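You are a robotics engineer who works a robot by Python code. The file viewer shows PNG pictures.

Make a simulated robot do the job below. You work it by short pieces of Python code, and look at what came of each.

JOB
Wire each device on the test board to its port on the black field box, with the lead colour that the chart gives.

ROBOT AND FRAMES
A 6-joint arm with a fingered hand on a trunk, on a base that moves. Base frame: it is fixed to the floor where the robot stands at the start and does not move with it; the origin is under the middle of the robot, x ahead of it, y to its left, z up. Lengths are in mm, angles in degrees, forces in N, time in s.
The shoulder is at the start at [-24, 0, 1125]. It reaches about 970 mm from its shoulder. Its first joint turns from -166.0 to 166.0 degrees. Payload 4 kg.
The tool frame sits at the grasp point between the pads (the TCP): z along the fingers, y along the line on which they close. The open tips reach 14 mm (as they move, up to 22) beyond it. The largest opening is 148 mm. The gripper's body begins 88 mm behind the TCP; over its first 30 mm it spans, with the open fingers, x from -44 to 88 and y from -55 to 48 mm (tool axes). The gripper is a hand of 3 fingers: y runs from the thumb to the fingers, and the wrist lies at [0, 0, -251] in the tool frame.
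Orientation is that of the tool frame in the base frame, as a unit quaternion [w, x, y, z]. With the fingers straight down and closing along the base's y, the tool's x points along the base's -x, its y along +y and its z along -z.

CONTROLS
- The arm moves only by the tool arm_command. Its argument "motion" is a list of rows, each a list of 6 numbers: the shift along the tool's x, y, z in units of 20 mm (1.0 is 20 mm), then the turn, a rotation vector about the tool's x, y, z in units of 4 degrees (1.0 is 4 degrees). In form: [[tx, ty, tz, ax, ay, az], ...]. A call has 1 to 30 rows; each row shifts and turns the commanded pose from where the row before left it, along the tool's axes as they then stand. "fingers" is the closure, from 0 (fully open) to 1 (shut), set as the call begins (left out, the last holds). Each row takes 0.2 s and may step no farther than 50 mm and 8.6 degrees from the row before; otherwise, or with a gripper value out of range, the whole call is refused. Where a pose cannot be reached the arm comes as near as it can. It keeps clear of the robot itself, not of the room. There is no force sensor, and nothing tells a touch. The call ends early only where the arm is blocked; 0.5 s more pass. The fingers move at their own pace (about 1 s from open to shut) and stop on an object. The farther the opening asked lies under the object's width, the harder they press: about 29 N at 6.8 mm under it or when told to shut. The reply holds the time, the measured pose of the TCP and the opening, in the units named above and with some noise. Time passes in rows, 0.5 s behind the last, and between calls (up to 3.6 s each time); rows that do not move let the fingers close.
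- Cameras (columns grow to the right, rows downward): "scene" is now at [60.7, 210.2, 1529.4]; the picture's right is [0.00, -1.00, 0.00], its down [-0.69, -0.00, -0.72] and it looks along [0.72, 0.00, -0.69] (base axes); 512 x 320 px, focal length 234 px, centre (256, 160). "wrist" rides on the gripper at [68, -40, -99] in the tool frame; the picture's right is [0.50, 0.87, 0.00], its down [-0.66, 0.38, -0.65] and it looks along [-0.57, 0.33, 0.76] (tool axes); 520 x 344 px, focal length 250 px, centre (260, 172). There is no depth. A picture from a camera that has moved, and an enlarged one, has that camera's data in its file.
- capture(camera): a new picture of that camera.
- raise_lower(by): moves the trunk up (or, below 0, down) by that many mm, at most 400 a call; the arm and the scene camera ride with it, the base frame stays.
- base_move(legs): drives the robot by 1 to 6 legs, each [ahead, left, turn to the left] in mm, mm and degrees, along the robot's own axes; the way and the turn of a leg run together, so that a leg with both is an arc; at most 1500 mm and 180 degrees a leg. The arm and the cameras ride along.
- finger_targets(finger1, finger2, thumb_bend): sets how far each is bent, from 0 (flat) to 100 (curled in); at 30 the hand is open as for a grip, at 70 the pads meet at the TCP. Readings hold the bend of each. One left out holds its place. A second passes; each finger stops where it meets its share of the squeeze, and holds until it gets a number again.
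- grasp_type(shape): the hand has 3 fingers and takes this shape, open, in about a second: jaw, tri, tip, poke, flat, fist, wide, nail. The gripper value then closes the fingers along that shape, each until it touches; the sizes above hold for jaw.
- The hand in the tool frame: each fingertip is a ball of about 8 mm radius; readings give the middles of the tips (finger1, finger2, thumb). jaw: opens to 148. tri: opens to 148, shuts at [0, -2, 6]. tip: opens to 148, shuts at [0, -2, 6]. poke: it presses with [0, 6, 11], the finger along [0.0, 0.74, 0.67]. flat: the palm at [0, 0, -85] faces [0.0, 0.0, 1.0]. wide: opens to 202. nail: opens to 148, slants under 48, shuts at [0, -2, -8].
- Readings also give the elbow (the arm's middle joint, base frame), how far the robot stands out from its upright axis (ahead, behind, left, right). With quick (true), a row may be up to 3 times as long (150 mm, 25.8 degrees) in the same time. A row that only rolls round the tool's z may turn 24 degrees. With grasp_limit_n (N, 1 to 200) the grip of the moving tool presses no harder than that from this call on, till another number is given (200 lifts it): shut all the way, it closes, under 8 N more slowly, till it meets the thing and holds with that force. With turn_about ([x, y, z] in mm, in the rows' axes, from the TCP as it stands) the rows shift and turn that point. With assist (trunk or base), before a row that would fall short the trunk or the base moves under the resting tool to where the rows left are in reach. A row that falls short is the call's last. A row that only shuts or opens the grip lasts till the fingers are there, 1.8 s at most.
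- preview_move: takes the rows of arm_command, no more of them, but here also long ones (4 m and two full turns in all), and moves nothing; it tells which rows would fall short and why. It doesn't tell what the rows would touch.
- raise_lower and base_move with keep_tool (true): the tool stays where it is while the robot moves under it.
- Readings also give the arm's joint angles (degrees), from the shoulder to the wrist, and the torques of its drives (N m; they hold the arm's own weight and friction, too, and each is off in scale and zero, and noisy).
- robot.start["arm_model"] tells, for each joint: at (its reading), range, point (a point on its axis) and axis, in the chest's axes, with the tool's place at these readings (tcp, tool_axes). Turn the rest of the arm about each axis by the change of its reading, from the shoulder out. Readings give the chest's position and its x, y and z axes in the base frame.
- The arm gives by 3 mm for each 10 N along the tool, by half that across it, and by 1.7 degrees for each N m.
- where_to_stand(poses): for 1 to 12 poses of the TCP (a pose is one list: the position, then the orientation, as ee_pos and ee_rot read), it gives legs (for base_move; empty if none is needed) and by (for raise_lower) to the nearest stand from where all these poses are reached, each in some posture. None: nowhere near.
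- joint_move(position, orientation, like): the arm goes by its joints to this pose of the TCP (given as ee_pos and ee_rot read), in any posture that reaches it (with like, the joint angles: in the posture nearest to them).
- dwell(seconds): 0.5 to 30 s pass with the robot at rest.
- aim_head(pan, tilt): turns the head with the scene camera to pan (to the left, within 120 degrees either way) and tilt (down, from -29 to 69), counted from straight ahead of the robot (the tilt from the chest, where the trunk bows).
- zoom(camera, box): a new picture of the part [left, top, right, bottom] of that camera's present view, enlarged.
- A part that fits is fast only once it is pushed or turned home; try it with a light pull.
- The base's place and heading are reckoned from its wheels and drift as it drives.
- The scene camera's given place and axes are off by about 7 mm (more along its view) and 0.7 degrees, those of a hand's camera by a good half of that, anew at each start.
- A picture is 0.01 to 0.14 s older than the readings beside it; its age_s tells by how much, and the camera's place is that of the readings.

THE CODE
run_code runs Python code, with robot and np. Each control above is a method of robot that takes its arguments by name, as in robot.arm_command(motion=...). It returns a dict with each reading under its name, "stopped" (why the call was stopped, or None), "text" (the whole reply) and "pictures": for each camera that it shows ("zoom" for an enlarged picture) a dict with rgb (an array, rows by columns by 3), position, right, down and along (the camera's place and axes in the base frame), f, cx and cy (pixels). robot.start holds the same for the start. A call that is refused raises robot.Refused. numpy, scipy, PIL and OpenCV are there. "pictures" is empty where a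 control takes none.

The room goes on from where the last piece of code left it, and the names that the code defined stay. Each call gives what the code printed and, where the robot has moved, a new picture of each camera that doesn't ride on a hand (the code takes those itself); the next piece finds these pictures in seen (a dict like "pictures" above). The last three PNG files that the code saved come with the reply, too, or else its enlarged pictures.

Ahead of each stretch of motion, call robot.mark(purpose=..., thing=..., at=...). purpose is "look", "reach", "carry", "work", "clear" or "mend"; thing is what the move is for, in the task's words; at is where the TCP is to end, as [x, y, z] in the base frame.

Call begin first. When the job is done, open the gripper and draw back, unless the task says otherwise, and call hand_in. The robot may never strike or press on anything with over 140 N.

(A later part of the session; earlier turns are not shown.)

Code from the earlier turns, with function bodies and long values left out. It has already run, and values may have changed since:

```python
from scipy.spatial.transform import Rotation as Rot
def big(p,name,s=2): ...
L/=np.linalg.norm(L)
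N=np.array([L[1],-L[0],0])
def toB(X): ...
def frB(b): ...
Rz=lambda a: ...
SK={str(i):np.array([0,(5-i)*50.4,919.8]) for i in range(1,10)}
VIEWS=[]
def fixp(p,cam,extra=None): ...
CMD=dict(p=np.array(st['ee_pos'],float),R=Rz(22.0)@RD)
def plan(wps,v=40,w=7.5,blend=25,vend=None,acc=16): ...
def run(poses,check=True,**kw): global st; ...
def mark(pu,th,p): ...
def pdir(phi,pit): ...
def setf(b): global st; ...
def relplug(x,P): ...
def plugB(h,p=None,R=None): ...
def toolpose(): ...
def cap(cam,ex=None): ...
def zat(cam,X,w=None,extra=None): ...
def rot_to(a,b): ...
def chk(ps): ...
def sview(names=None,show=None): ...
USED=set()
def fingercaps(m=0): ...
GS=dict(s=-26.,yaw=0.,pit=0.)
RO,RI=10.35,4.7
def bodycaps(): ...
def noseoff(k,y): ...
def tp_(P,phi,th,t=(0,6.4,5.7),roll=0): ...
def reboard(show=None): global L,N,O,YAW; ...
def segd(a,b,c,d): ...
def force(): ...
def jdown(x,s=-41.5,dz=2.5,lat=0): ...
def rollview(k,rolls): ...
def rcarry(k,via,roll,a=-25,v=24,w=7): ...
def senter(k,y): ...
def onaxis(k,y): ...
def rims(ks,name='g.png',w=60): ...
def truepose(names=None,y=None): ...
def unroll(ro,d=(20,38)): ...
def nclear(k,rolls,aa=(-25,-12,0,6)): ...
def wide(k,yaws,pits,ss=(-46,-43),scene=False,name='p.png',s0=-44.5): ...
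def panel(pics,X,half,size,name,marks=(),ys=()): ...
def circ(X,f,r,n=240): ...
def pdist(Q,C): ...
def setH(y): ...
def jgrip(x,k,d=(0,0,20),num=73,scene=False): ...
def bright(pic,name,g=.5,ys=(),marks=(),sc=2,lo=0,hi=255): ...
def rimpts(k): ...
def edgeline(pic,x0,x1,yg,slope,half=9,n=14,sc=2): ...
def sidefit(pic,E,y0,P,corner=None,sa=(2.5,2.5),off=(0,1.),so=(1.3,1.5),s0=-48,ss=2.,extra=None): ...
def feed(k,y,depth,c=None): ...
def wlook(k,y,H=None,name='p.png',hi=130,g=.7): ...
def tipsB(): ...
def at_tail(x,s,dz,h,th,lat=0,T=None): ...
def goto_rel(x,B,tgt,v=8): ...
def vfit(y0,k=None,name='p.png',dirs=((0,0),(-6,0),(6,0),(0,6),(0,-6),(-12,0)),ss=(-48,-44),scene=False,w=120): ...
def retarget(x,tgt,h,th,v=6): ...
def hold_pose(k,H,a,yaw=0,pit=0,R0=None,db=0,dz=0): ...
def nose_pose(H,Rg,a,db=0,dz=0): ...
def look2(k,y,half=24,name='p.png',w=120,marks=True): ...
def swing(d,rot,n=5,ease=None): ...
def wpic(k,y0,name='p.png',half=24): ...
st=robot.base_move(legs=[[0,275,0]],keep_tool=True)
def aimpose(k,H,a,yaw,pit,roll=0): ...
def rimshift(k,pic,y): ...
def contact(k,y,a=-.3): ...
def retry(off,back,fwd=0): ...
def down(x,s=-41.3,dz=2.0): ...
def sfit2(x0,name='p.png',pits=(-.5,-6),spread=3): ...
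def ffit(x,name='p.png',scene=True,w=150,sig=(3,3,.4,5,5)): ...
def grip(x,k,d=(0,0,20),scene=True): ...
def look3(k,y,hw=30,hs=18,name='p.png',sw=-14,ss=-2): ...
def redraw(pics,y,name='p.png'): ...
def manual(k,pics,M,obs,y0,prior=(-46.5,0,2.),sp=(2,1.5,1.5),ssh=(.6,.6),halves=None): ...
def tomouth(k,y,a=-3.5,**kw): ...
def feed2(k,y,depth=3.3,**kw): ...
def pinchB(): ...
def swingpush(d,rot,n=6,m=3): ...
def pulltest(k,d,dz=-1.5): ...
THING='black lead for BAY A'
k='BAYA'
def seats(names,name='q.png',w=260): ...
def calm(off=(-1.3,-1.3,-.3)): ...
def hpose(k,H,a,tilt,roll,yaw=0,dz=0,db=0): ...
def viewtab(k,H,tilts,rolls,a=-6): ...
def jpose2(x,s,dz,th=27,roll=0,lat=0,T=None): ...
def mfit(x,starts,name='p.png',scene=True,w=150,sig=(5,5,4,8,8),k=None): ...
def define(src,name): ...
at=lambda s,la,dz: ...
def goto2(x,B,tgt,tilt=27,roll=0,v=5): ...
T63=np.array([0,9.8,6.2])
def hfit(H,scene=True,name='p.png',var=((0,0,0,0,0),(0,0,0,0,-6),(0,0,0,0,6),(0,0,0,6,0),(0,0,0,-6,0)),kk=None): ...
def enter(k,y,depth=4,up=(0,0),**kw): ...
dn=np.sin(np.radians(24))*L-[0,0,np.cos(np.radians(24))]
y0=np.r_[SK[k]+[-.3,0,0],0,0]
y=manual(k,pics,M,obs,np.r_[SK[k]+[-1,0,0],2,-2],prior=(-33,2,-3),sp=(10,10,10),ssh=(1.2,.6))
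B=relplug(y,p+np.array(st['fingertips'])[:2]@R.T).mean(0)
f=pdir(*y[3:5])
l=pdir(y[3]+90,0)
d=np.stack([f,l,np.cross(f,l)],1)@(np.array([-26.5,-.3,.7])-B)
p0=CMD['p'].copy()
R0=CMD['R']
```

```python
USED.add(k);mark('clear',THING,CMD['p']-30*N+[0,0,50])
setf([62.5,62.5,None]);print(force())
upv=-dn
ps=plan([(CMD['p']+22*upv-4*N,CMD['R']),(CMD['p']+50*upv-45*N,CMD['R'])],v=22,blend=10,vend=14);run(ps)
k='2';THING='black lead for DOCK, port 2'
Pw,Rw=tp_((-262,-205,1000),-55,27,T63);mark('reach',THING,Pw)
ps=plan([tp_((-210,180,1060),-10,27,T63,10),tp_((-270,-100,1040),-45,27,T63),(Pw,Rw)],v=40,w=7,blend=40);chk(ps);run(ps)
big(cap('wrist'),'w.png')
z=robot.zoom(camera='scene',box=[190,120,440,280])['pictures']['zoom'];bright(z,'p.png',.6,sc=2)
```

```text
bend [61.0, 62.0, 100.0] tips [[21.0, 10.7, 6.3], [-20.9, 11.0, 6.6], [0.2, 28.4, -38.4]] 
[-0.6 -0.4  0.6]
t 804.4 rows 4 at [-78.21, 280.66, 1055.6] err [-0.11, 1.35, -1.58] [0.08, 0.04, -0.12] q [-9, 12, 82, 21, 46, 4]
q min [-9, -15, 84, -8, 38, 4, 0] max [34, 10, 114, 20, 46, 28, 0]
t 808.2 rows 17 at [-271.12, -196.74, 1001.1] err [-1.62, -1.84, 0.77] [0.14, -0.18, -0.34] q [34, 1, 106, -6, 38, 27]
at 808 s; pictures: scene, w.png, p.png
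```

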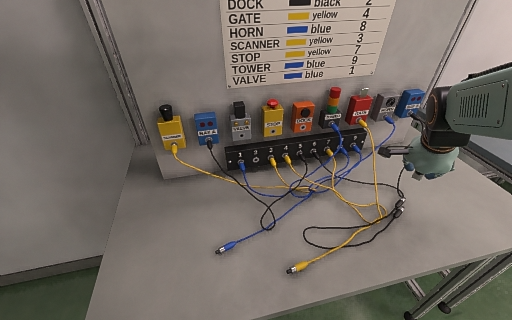

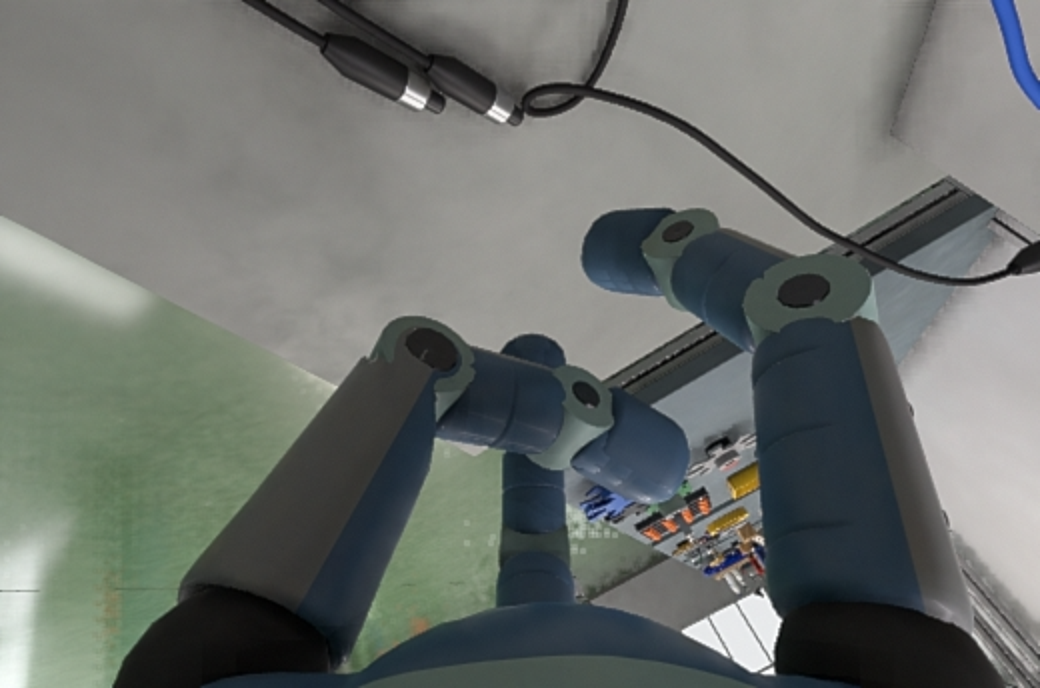

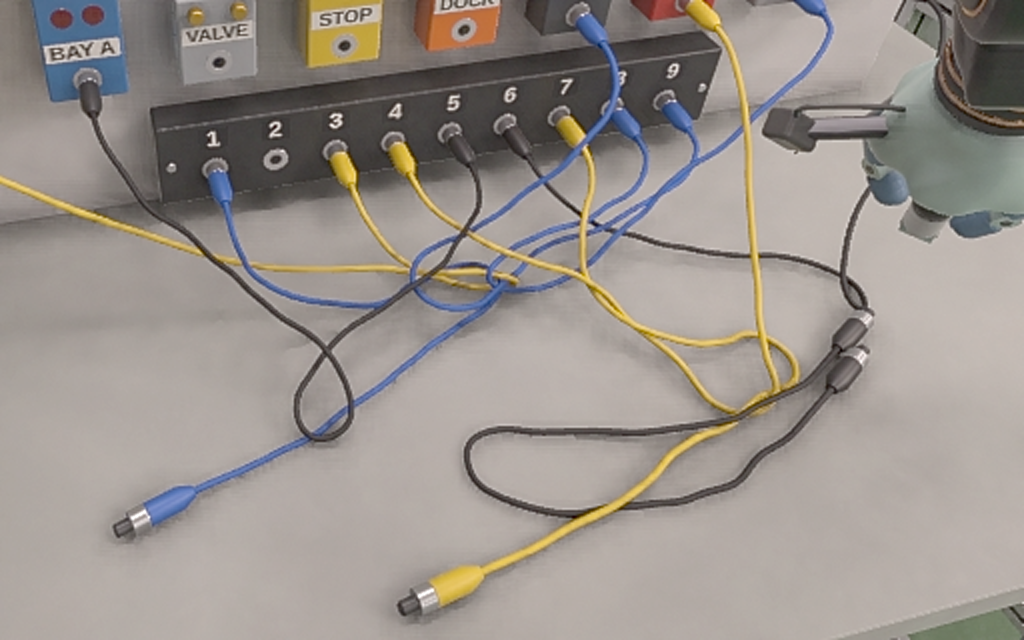

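```python
xa=sfit2((-232,-252,-63),name='p0.png',pits=(-.5,))
xb=sfit2((-262,-222,-60),name='p1.png',pits=(-.5,))
for s in (11,0,-34,-44): print(s,relplug(xa,frB(xb[:3])+s*pdir(*xb[3:5])).round(1))
zz=fixp(dict(robot.zoom(camera='scene',box=[365,185,435,235])['pictures']['zoom']),'scene',None);bright(zz,'p.png',.6,sc=2)
```

```text
[-236.85, -245.54, 857.16, -62.32, -0.78] [2851, 1183, 976, 777] tail [-257.28, -206.58, 857.76]
[-266.89, -216.28, 857.19, -61.32, -0.56] [2769, 1552, 1110, 916] tail [-288.0, -177.67, 857.63]
11 [-28.9 -12.8  -0.5]
0 [-39.9 -13.   -0.5]
-34 [-73.9 -13.6  -0.6]
-44 [-83.9 -13.8  -0.7]
at 808 s; pictures: p0.png, p1.png, p.png
```

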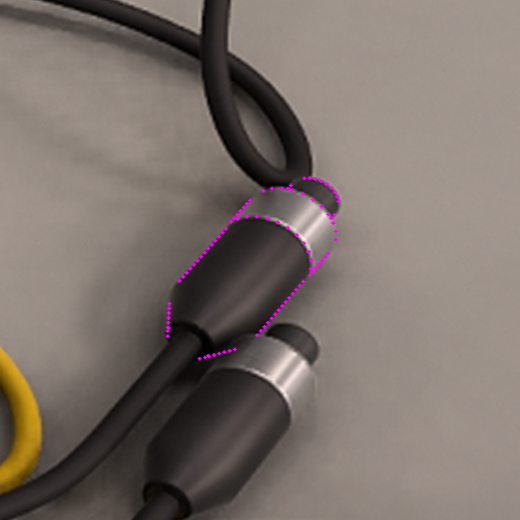

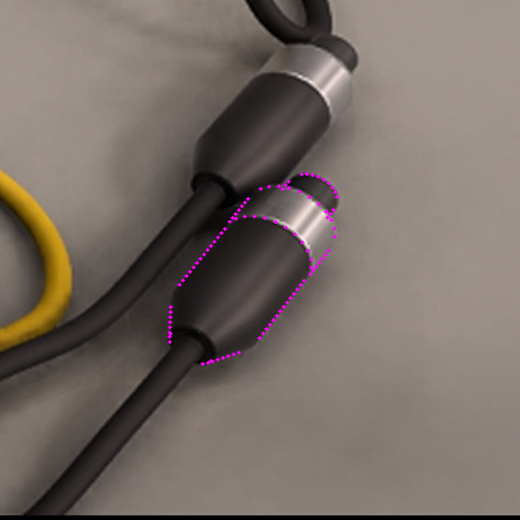

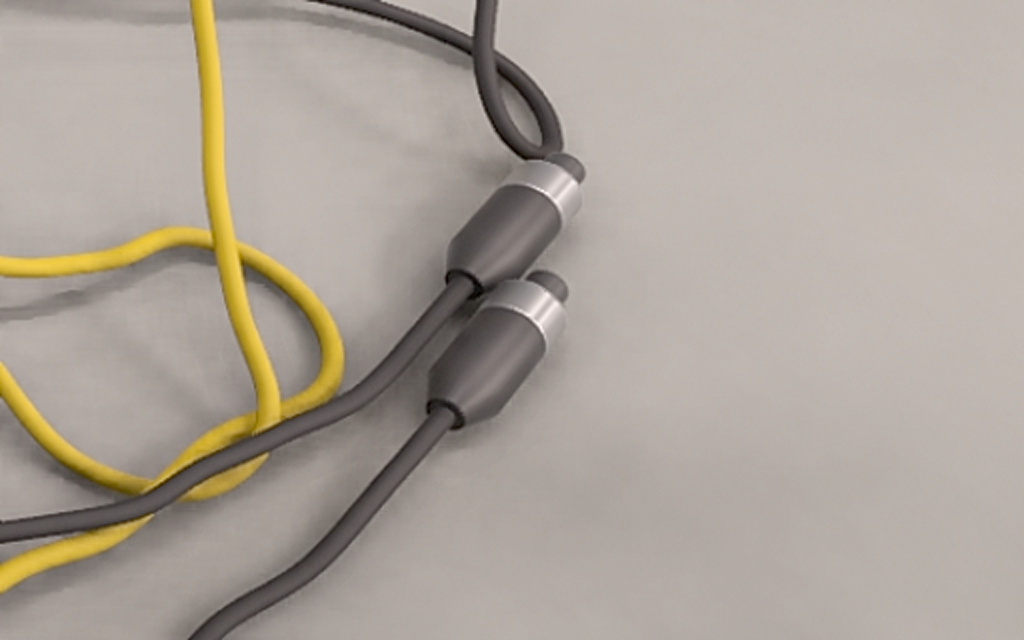

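```python
x=np.r_[xa[:2],857.3,xa[3],-.4]
pg,Rg=jpose2(x,-17,3.3,27,0,T=T63);pg+=1.3*N+1.4*L
mark('reach',THING,pg)
ps=plan([(pg+[0,0,16],Rg)],v=25,w=5);chk(ps);run(ps);setf([63.3,63.3,None]);GS['tq']=np.array(st['joint torques'])
x=mfit(x,[x,x+[1,1,0,0,0],x+[-1,-1,0,0,0]],sig=(4,4,.5,3,.5));print(toB(CMD['p']))
```

```text
q min [31, 2, 107, -20, 25, 29, 0] max [34, 15, 109, -7, 37, 49, 0]
t 809.9 rows 7 at [-249.26, -219.07, 875.3] err [-0.41, -0.84, -1.69] [-0.04, 0.23, -0.0] q [32, 15, 109, -20, 25, 49]
bend [63.0, 63.0, 100.0] tips [[18.6, 10.1, 6.3], [-18.6, 10.7, 6.0], [0.2, 28.4, -38.4]] 
[] [-236.49, -245.24, 855.92, -61.44, -0.05] [2257, 2222, 2179] balls [[-16.4, 19.3, 19.4], [-16.6, -17.9, 20.0]] hand-cmd [-0.6, -0.87, -1.39]
[-248.8 -218.9  877.8]
at 811 s; pictures: scene, p.png
```

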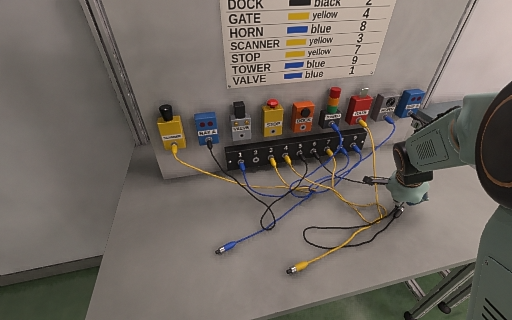

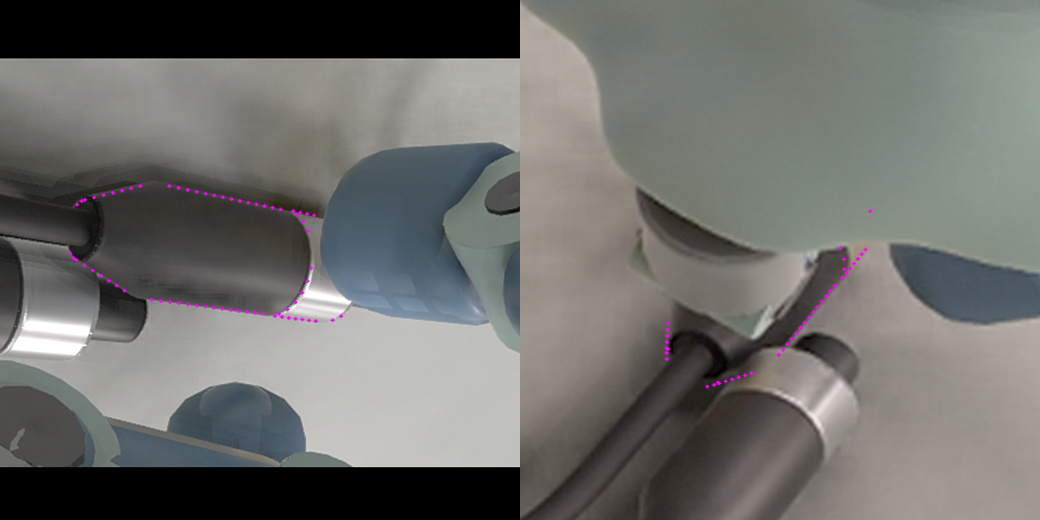

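```python
B=GS['B'].mean(0);zc=toB(CMD['p'])[2]
goto2(x,B,(-17.3,0,B[2]-(zc-861.9)),v=7)
x3=mfit(np.r_[x[:2],857.3,x[3:]],[np.r_[x[:2],857.3,x[3:]],x],sig=(4,4,.6,3,1),scene=False);print(toB(CMD['p']))
```

```text
t 811.8 rows 3 at [-251.56, -219.44, 861.1] err [-1.06, -1.35, -0.72] [-0.06, 0.13, -0.48] q [32, 16, 110, -22, 23, 50]
F [ 0.2  0.2 -0.4] [[18.6, 10.1, 6.3], [-18.6, 10.7, 6.0], [0.2, 28.4, -38.4]] [63.0, 63.0, 99.0]
[] [-236.7, -244.3, 856.88, -62.98, -0.91] [1567, 1519] balls [[-16.7, 17.2, 3.0], [-15.7, -20.0, 3.6]] hand-cmd [-1.06, -1.35, -0.72]
[-249.9 -218.6  861.9]
at 812 s; pictures: scene, p.png
```

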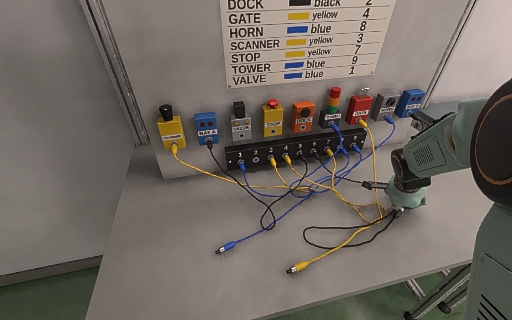

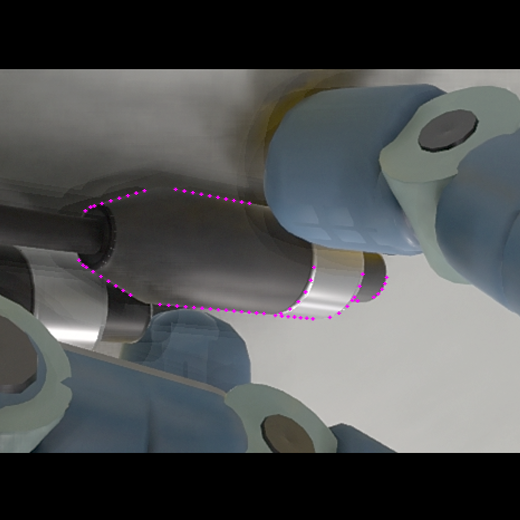

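```python
f=pdir(x3[3],0);l=pdir(x3[3]+90,0)
run([(CMD['p']-4*f+1.6*l+[0,0,-.3],CMD['R'])]);print(force(),st['fingertips'])
setf([66.5,66.5,None]);print(force())
x4=mfit(x3,[x3,np.r_[x3[:3]-3*f@Rz(YAW),x3[3:]],np.r_[x3[:3]-6*f@Rz(YAW),x3[3:]]],sig=(4,4,.6,4,1),scene=False)
```

```text
t 812.5 rows 1 at [-251.93, -213.91, 862.1] err [-1.27, -0.7, 0.44] [-0.13, 0.2, -0.39] q [31, 16, 110, -22, 23, 52]
[-0.1 -0.6 -0.9] [[18.6, 10.1, 6.3], [-18.6, 10.7, 6.0], [0.2, 28.4, -38.4]]
bend [66.0, 67.0, 100.0] tips [[14.8, 8.4, 5.9], [-12.7, 7.0, 5.3], [0.2, 28.4, -38.4]] 
[-0.6  1.1 -4.6]
[] [-238.72, -242.63, 857.22, -64.42, -2.71] [1211, 1154, 1151] balls [[-20.0, 15.9, 2.6], [-20.2, -11.6, 2.5]] hand-cmd [-0.48, -1.61, 0.59]
at 814 s; pictures: scene, p.png
```

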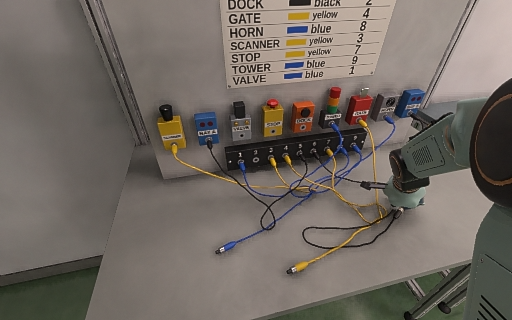

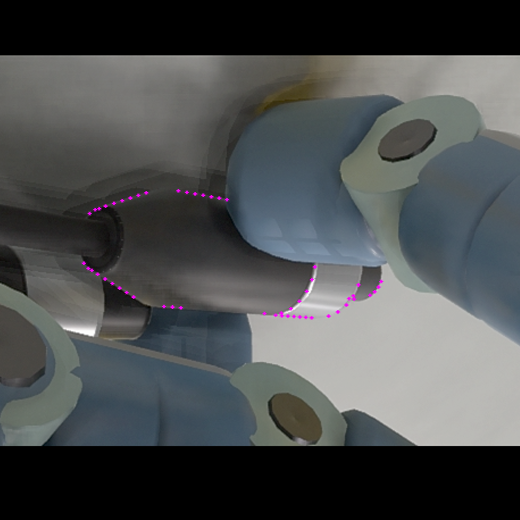

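```python
setf([100,100,None]);print(force())
x4=mfit(x4,[np.r_[x4[:3]-d*f@Rz(YAW),x4[3],-1] for d in (2,4,6)],sig=(4,4,.8,4,2),scene=False)
p,R=toolpose();H=((frB(x4[:3])-p)@R,pdir(x4[3],-2)@R)
viewtab(k,H,(24,29),(0,5,10,15))
def nclear2(k,H,tilt,roll,aa=(-17,0,7,15),yaw=0):
    p,R=toolpose();CAPS=[((c[0]-p)@R,(c[1]-p)@R,c[2]) for c in fingercaps(0)+bodycaps()];out={}
    for q in USED:
        if np.linalg.norm(SK[q]-SK[k])>150: continue
        A=frB(SK[q]);m=99
        for a in aa:
            pg,Rg=hpose(k,H,a,tilt,roll,yaw)
            m=min(m,min(min(segd(A,A-38*N,pg+Rg@c[0],pg+Rg@c[1])-7.8,segd(A-44*N,A-85*N+[0,0,-10],pg+Rg@c[0],pg+Rg@c[1])-3)-c[2] for c in CAPS))
        out[q]=round(m)
    print(tilt,roll,out)
for ro in (0,5,10,15): nclear2(k,H,29,ro)
```

```text
bend [70.0, 68.0, 100.0] tips [[10.7, 1.9, 2.7], [-14.1, 4.0, 3.6], [0.5, 28.1, -39.2]] 
[-0.3  1.7 -3. ]
[] [-239.02, -237.2, 856.54, -59.25, -2.93] [686, 658, 650] balls [[-21.4, 11.3, 2.3], [-20.2, -13.6, 2.6]] hand-cmd [-0.64, -1.38, -0.08]
24 0 [-4, -1, -2, -4] [-5, 24, 83, -4, 38, 7] 0.0 front -19
24 5 [2, 1, -1, -2] [-2, 23, 84, 5, 37, 0] 0.0 front -19
24 10 [2, 0, -2, 1] [0, 24, 84, 15, 37, -8] 0.0 front -19
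24 15 [0, -1, -2, 2] [2, 24, 84, 24, 38, -15] 0.0 front -19
29 0 [-11, -8, -5, -4] [-5, 22, 89, -7, 29, 10] 0.0 front -24
29 5 [-5, -3, 0, -2] [-3, 21, 90, 6, 28, 0] 0.0 front -24
29 10 [-8, -2, -1, 0] [0, 22, 90, 18, 29, -10] 0.0 front -24
29 15 [-11, -5, -2, 2] [2, 22, 90, 29, 30, -20] 0.0 front -24
29 0 {'3': 9, '1': 12, '4': 54}
29 5 {'3': 6, '1': 14, '4': 48}
29 10 {'3': 3, '1': 17, '4': 42}
29 15 {'3': 0, '1': 20, '4': 36}
at 815 s; pictures: scene, p.png
```

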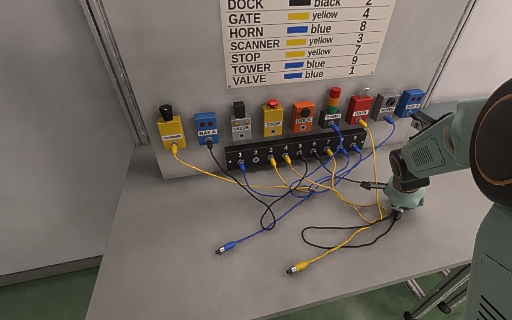

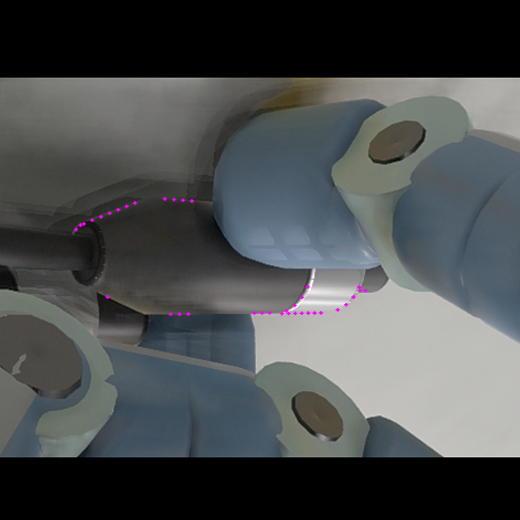

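```python
TJ=np.array(st['fingertips'])[:2].mean(0)
p1,R1=hpose(k,H,-18,25,8,yaw=-2);mark('carry',THING,p1)
P0_=toB(CMD['p']+CMD['R']@TJ)
via=[(P0_+[-3,5,50],-58,27,0),((-255,-130,975),-40,27,0),((-215,110,985),-8,26,5)]
ps=plan([tp_(P,ph,th,TJ,ro) for P,ph,th,ro in via]+[(p1-45*N+[0,0,28],R1),(p1,R1)],v=42,w=8,blend=35);chk(ps);print(len(ps))
run(ps);big(cap('wrist'),'w.png')
y=hfit(H,kk=k,var=[(0,0,d,a,b) for a in (-8,0,8) for b,d in ((-8,2),(0,2),(8,3),(16,3))]);print(y[:3]-SK[k],noseoff(k,y))
```

```text
q min [-2, -8, 88, -20, 23, -1, 0] max [32, 21, 118, 10, 34, 48, 0]
17
t 818.8 rows 17 at [-53.63, 153.82, 908.8] err [-0.11, -1.85, -1.29] [-0.17, 0.39, -0.43] q [-2, 21, 88, 9, 34, -1]
['1:23', 0.01] [-28.29, 152.27, 900.85, 3.06, -5.51] [1388, 1362, 1336, 939, 819] balls [[-21.8, 13.0, 5.8], [-23.1, -11.9, 2.4]] hand-cmd [-0.32, -3.02, -1.46]
in hand: yaw 4.7 tilt 30.8 [[11.7, 2.1, 3.0], [-13.5, 2.9, 3.2]] [70.0, 68.0, 100.0]
[-28.3  -3.7  -3.1] [-17.4  -3.2  -4.2]
at 819 s; pictures: scene, w.png, p.png
```

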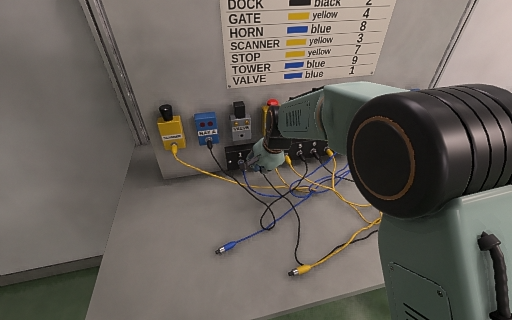

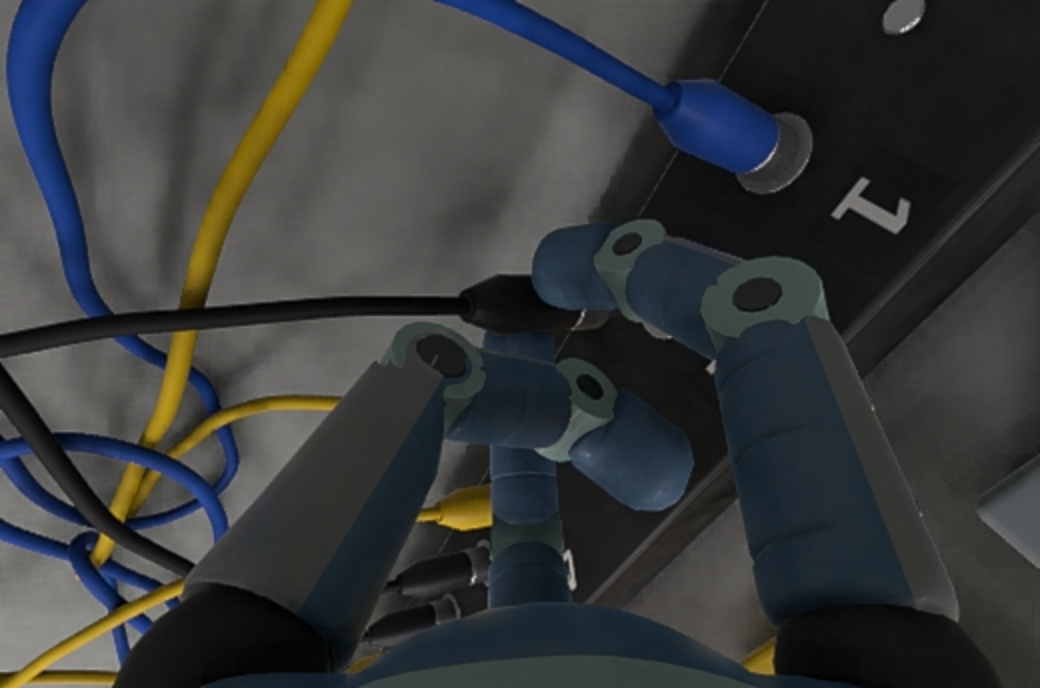

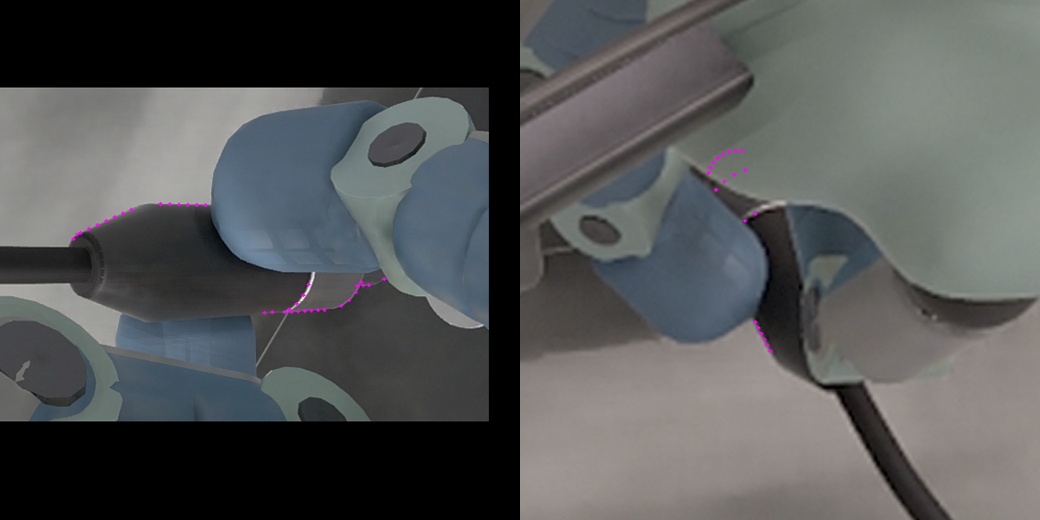

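```python
pics,M=look3(k,y,hw=40,hs=28,sw=-10,ss=-18)
n=len(VIEWS); print(sview([q for q in SK if q not in USED and q!=k]), VIEWS[-1]['ob'].keys() if len(VIEWS)>n else None); del VIEWS[n:]
```

```text
['1:22', 0.01] ring [-28.29, -3.73, -3.14] [ 3.1 -5.5] nose [-17.35, -3.15, -4.2]
{'VALVE': array([-0.1, -0.1])} dict_keys(['VALVE'])
at 819 s; pictures: p.png
```

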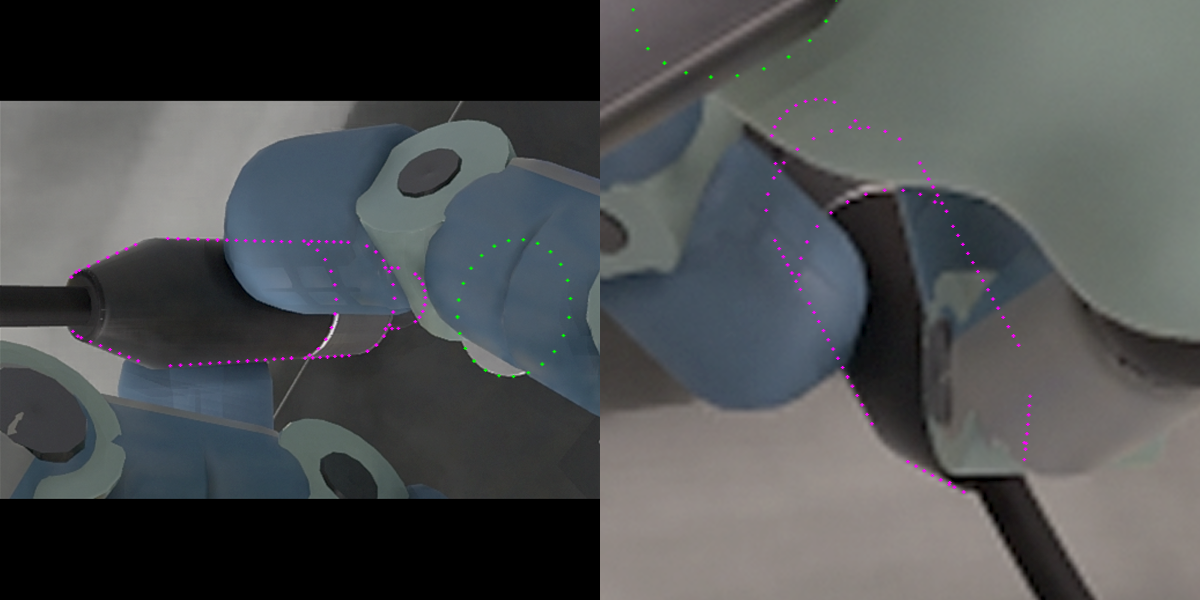

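```python
obs=[dict(tail=[(88,306)],side=[(180,239),(215,240),(200,364),(290,358)],rear=[(336,318),(331,337),(318,353)],front=[(388,330),(372,349)],rim=[(463,345),(478,365),(500,376),(525,372)]),
     dict(side=[(243,372),(268,417)],rear=[(235,211),(260,196),(288,192)])]
y=manual(k,pics,M,obs,y,prior=(-22,0,4),sp=(3,2.5,2.5),ssh=(1.2,.4))
def enter2(k,y,depth=4,up=(0,0),g=.8,stop=None,**kw):
    """nose onto the axis and in, straightening the plug about its nose on the way"""
    H=GS['H'];o=noseoff(k,y);GS['tq']=np.array(st['joint torques']);mark('work',THING,CMD['p']+(11-o[0])*N);p0=CMD['p'].copy();R0=CMD['R'];c=(up[0]-o[1])*L+[0,0,up[1]-o[2]]
    Tn=H[0]+11*H[1];n0=p0+R0@Tn;rv=Rot.from_matrix(rot_to(pdir(*y[3:5]),N)).as_rotvec()*g
    A=[o[0]+(-3.5-o[0])*u for u in ((.45,.85) if o[0]<-9 else ())]+([-2.2,.6,depth] if stop is None else [stop]);ps=[]
    for i,a in enumerate(A):
        u=min(1,(i+1)*.55);Rg=Rot.from_rotvec(rv*u).as_matrix()@R0;ps.append((n0+(a-o[0])*N+c*u-Rg@Tn,Rg))
    run(ps);print(st['fingertips'],st['bend'],'F',force());p,R,ex,ks=truepose(None,y);y0=plugB(H,p,R);return (y0,)+look3(k,y0,**kw)
o=noseoff(k,y)
if np.hypot(o[1],o[2])<7: y,pics,M=enter2(k,y,4,(0,.6),g=.7,hw=36,hs=28,sw=-12,ss=-18)
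```

```text
['1:23', 0.01] ring [-27.18, -3.94, -3.63] ang [ 3.3 -5.8] nose [-16.25, -3.32, -4.74] shift [-0.1 -0.1 -0.   0.5] rms 0.48 sd [0.7 0.4 0.5 0.8 0.8] P [-23.6   0.9   4.4]
in hand yaw 4.9 tilt 31.1
t 820.2 rows 5 at [-34.8, 158.87, 911.1] err [-1.13, -1.59, -2.03] [-0.17, 0.17, 0.0] q [-2, 22, 88, 7, 29, 3]
[[11.0, 1.6, 1.9], [-14.3, 1.8, 3.0], [-0.1, 28.1, -40.3]] [70.0, 68.0, 100.0] F [ 2.8  0.1 -0.4]
['1:20', 0.01] ring [-7.43, 0.94, 1.09] [ 1.4 -1.5] nose [3.56, 1.22, 0.81]
at 820 s; pictures: scene, p.png
```

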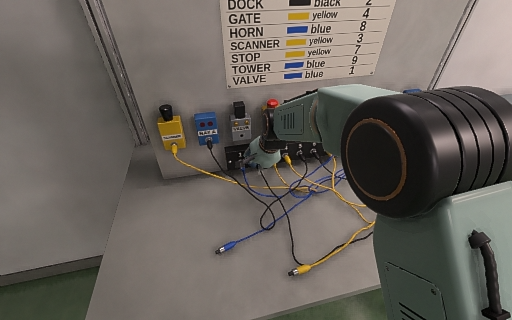

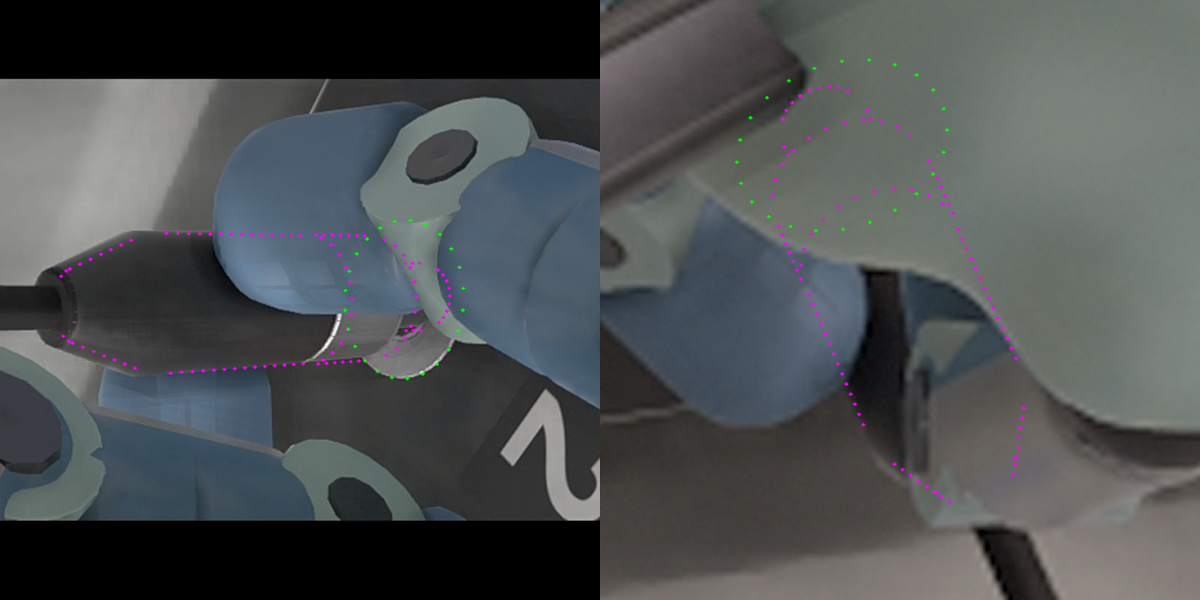

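```python
obs=[dict(tail=[(57,308)],side=[(170,232),(205,233),(180,373),(290,363)],rear=[(339,316),(333,340),(318,357)],front=[(400,318),(388,340),(370,355)],rim=[(372,366),(400,378),(430,368),(450,345)]),
     dict(side=[(250,385),(263,420)])]
y=manual(k,pics,M,obs,y,prior=(-23,0.9,4.8),sp=(2,1.5,1.5),ssh=(1.2,.4))
p,R,ex,ks=truepose(None,y);X=frB(SK[k])-3*N;q=zat('wrist',X,70,ex);panel([q],X,12,700,'p.png',ys=[],marks=rimpts(k))
```

```text
['1:20', 0.01] ring [-9.16, 0.79, 0.71] ang [ 1.5 -2.6] nose [1.83, 1.07, 0.22] shift [-0.1 -0.2  0.1 -0.1] rms 0.56 sd [0.6 0.4 0.4 0.7 0.7] P [-23.    0.4   4.4]
in hand yaw 4.8 tilt 32.2
at 820 s; pictures: p.png
```

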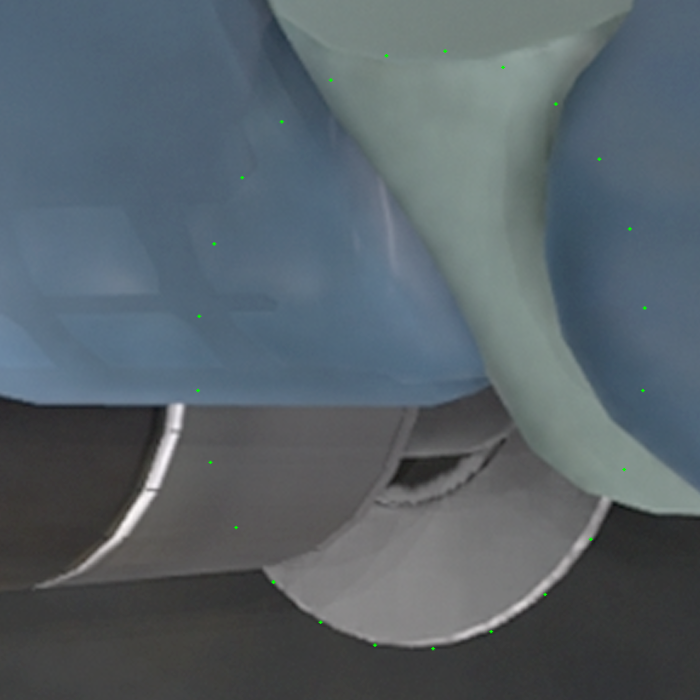

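```python
p0=CMD['p'].copy();R0=CMD['R'];c=-1.3*L+[0,0,.4]
run([(p0-1*N+c*.7,R0),(p0+0*N+c,R0),(p0+3*N+c,R0)]);print(st['fingertips'],st['bend'],'F',force())
p,R,ex,ks=truepose(None,y);y1=plugB(GS['H'],p,R);pics,M=look3(k,y1,hw=36,hs=28,sw=-12,ss=-22)
```

```text
t 821.2 rows 3 at [-33.4, 157.78, 910.9] err [-2.45, -1.29, -1.61] [-0.09, 0.21, -0.06] q [-2, 22, 88, 7, 29, 3]
[[11.5, -1.2, 2.3], [-14.7, 0.8, 3.2], [-0.1, 28.1, -40.3]] [71.0, 68.0, 100.0] F [4.3 0.1 0.1]
['1:21', 0.0] ring [-7.72, -0.2, 1.11] [ 1.4 -2.6] nose [3.27, 0.07, 0.61]
at 821 s; pictures: scene, p.png
```

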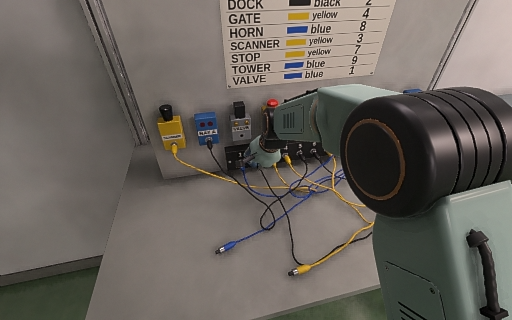

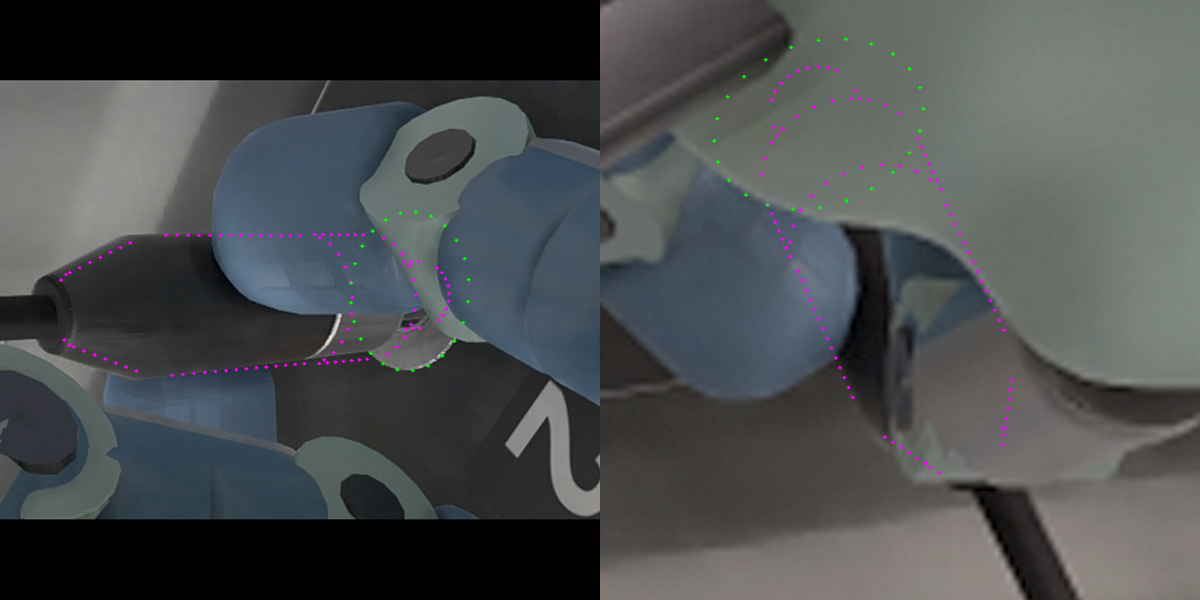

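```python
p,R,ex,ks=truepose(None,y);X=frB(SK[k])-3*N;q=zat('wrist',X,70,ex);panel([q],X,12,700,'p.png',ys=[],marks=list(rimpts(k))+list(circ(frB(SK[k]),N,RI)[::3]))
obs=[dict(tail=[(52,317)],side=[(170,235),(205,235),(180,376),(290,361)],rear=[(339,316),(333,338),(318,354)],front=[(402,316),(390,338),(372,351)],rim=[(380,360),(405,370),(432,361),(452,341)]),
     dict(side=[(240,365),(255,405)])]
y2=manual(k,pics,M,obs,y1,prior=(-23,0.9,4.8),sp=(2,1.5,1.5),ssh=(1.2,.4))
```

```text
['1:21', 0.0] ring [-9.63, 0.58, 1.16] ang [ 3.7 -2.7] nose [1.34, 1.29, 0.64] shift [-0.1 -0.2 -0.1  0.1] rms 0.61 sd [0.6 0.4 0.4 0.7 0.7] P [-22.6   0.8   3.2]
in hand yaw 7.0 tilt 32.6
at 821 s; pictures: p.png
```

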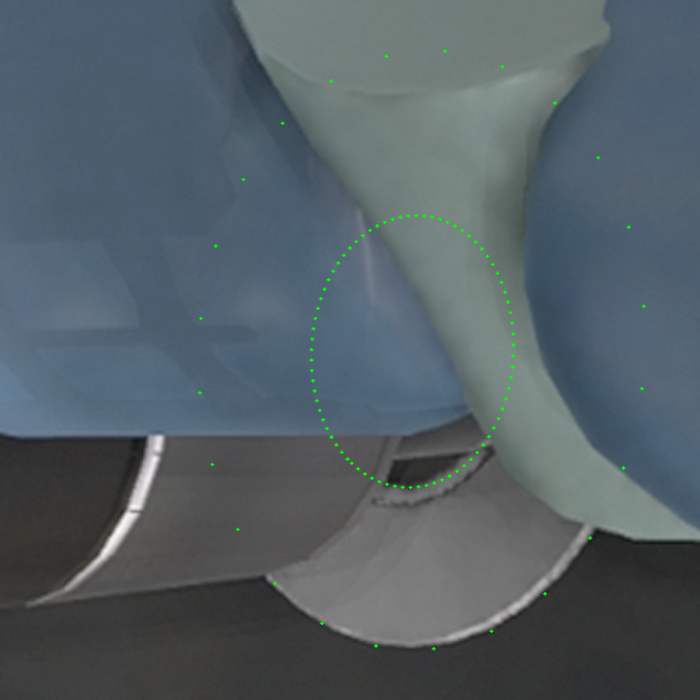

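```python
e=toB(pics[0]['position'])-y2[:3];e/=np.linalg.norm(e);o=noseoff(k,y2);t=(0.3-o[0])/e[0];print('if on the flange',o+t*e)
c=-(o+t*e)[1]*L*.6-[0,0,(o+t*e)[2]*.8]
p0=CMD['p'].copy();R0=CMD['R']
run([(p0-4.5*N,R0),(p0-7.5*N+c,R0)]);print(st['fingertips'],st['bend'],'F',force())
y=hfit(GS['H'],kk=k,var=[(0,0,0,a,b) for a in (-3,0) for b in (-3,0,3)],name='p1.png');print(y[:3]-SK[k],noseoff(k,y))
pics,M=look3(k,y,hw=36,hs=28,sw=-12,ss=-22)
```

```text
if on the flange [0.3 1.9 1.5]
t 821.8 rows 2 at [-39.55, 156.69, 910.1] err [-0.61, -1.4, -2.1] [0.05, 0.02, -0.04] q [-2, 21, 89, 8, 28, 2]
[[11.3, 0.5, 1.8], [-15.2, 1.9, 3.8], [-0.1, 28.1, -40.3]] [71.0, 68.0, 100.0] F [ 0.1 -0.2  0. ]
['1:20', 0.0] [-14.76, 156.38, 903.23, 5.34, -1.24] [1304, 1303, 1303, 1302, 1302] balls [[-21.2, 13.2, 6.7], [-23.0, -12.9, 1.8]] hand-cmd [-0.74, -1.59, -2.25]
in hand: yaw 8.8 tilt 31.6 [[11.3, 0.5, 1.8], [-15.2, 1.9, 3.8]] [71.0, 68.0, 100.0]
[-14.8   0.4  -0.8] [-3.8  1.4 -1. ]
['1:20', 0.0] ring [-14.76, 0.38, -0.76] [ 5.3 -1.2] nose [-3.81, 1.41, -1.0]
at 822 s; pictures: scene, p1.png, p.png
```

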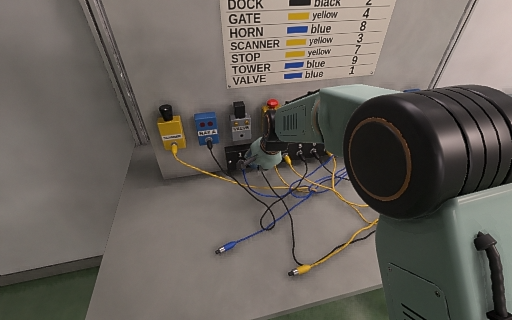

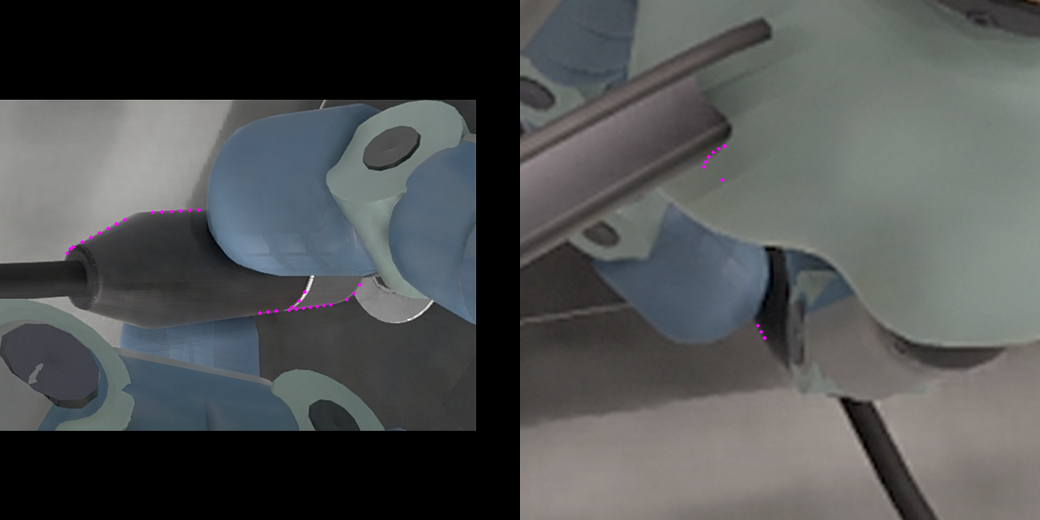

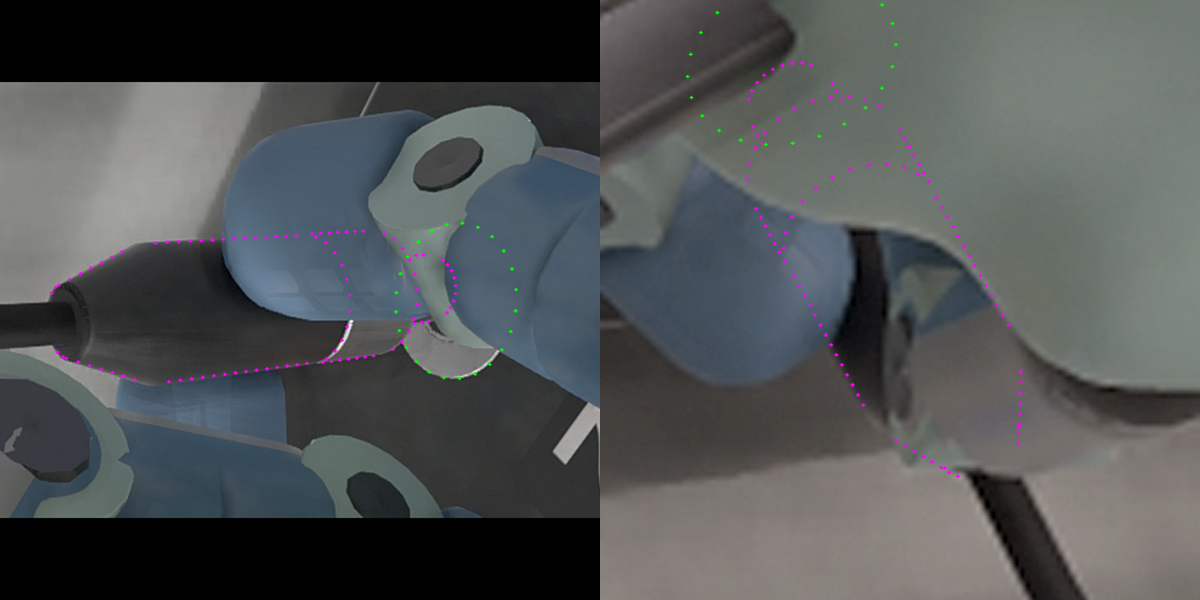

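```python
y,pics,M=enter2(k,y,4.5,(-.9,-.4),g=.8,hw=36,hs=28,sw=-12,ss=-22)
p,R,ex,ks=truepose(None,y);X=frB(SK[k])-3*N;q=zat('wrist',X,70,ex);_=panel([q],X,12,600,'p1.png',ys=[],marks=list(rimpts(k))+list(circ(frB(SK[k]),N,RI)[::3]))
```

```text
t 822.7 rows 3 at [-31.38, 157.72, 910.9] err [-0.68, -1.34, -1.18] [0.1, 0.04, -0.34] q [-3, 22, 89, 2, 27, 12]
[[11.1, -1.4, 1.7], [-14.3, 1.2, 4.2], [-0.1, 28.1, -40.3]] [71.0, 68.0, 100.0] F [ 2.8 -0.5  0. ]
['1:25', 0.01] ring [-6.87, -1.63, 0.37] [ 0.8 -0.3] nose [4.13, -1.48, 0.31]
at 823 s; pictures: scene, p.png, p1.png
```

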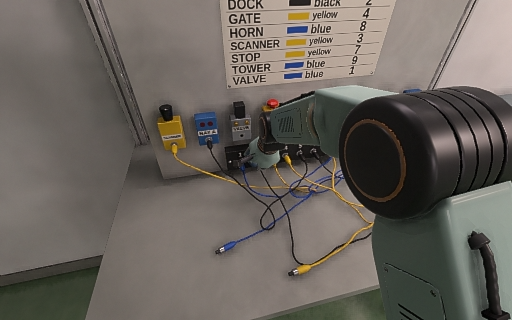

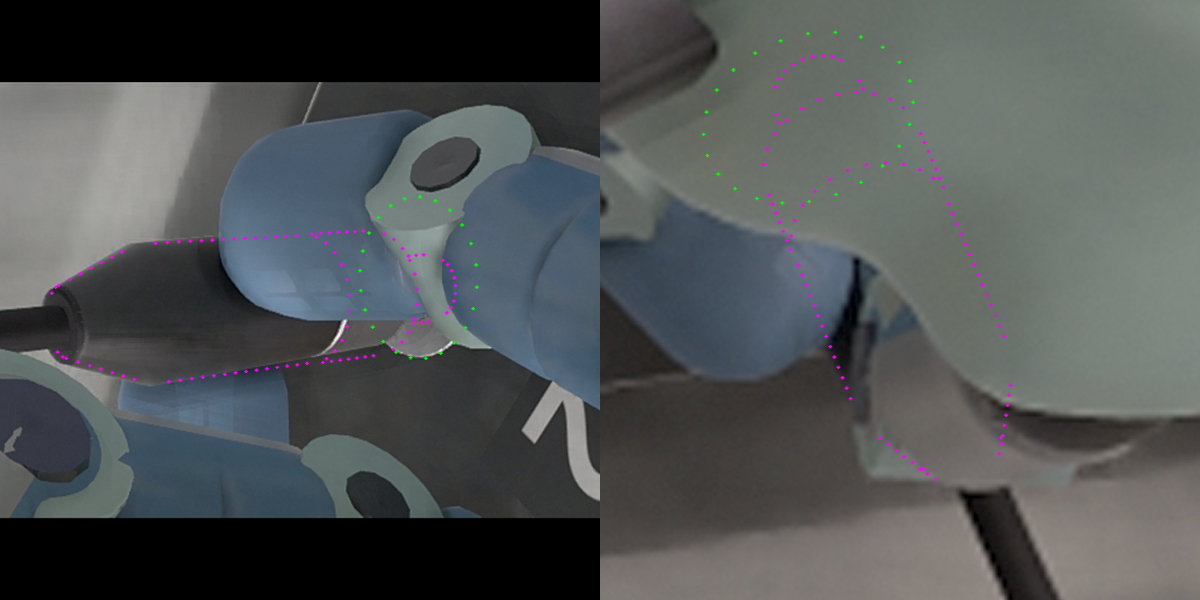

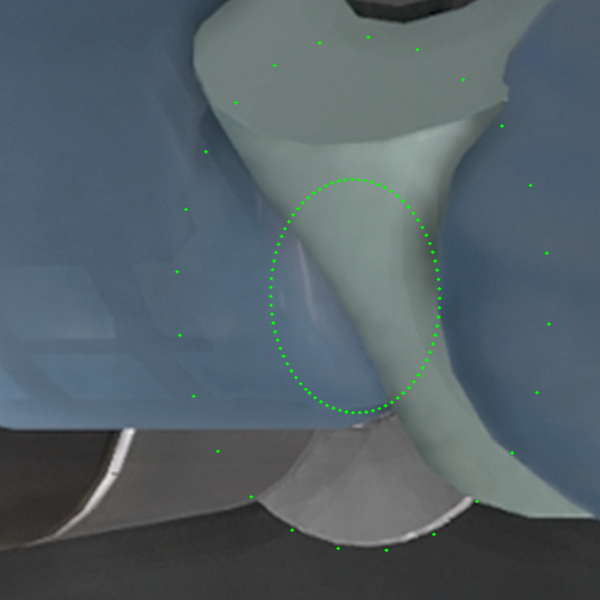

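```python
obs=[dict(tail=[(62,325)],side=[(170,242),(210,239),(180,379),(290,360)],rear=[(345,322),(338,340),(324,354)],front=[(408,322),(400,334),(388,342)],rim=[(395,351),(420,357),(440,351),(453,341)])]
y3=manual(k,pics[:1],M[:1],obs,y,prior=(-22.5,0.6,4.5),sp=(1.5,.8,1.5),ssh=(1.2,),halves=GS['look'][2:3])
e=toB(pics[0]['position'])-y3[:3];e/=np.linalg.norm(e);o=noseoff(k,y3);print(e)
for dep in (0,.5,1,2,3): print(dep,(o+(dep-o[0])/e[0]*e).round(2))
S=cap('scene');q=zat('scene',frB(SK[k])-45*N,70);bright(q,'p.png',.55)
```

```text
['1:25', 0.01] ring [-6.22, -1.08, -0.54] ang [ 3.3 -0.6] nose [4.76, -0.45, -0.65] shift [-0.2 -0.2] rms 0.44 sd [0.6 0.5 0.4 1.  0.8] P [-23.7   1.3   4.3]
in hand yaw 11.3 tilt 32.3
[-0.7  0.5  0.6]
0 [0.  2.7 3.2]
0.5 [0.5 2.3 2.8]
1 [1.  2.  2.4]
2 [2.  1.4 1.6]
3 [3.  0.7 0.8]
at 823 s; pictures: p.png
```

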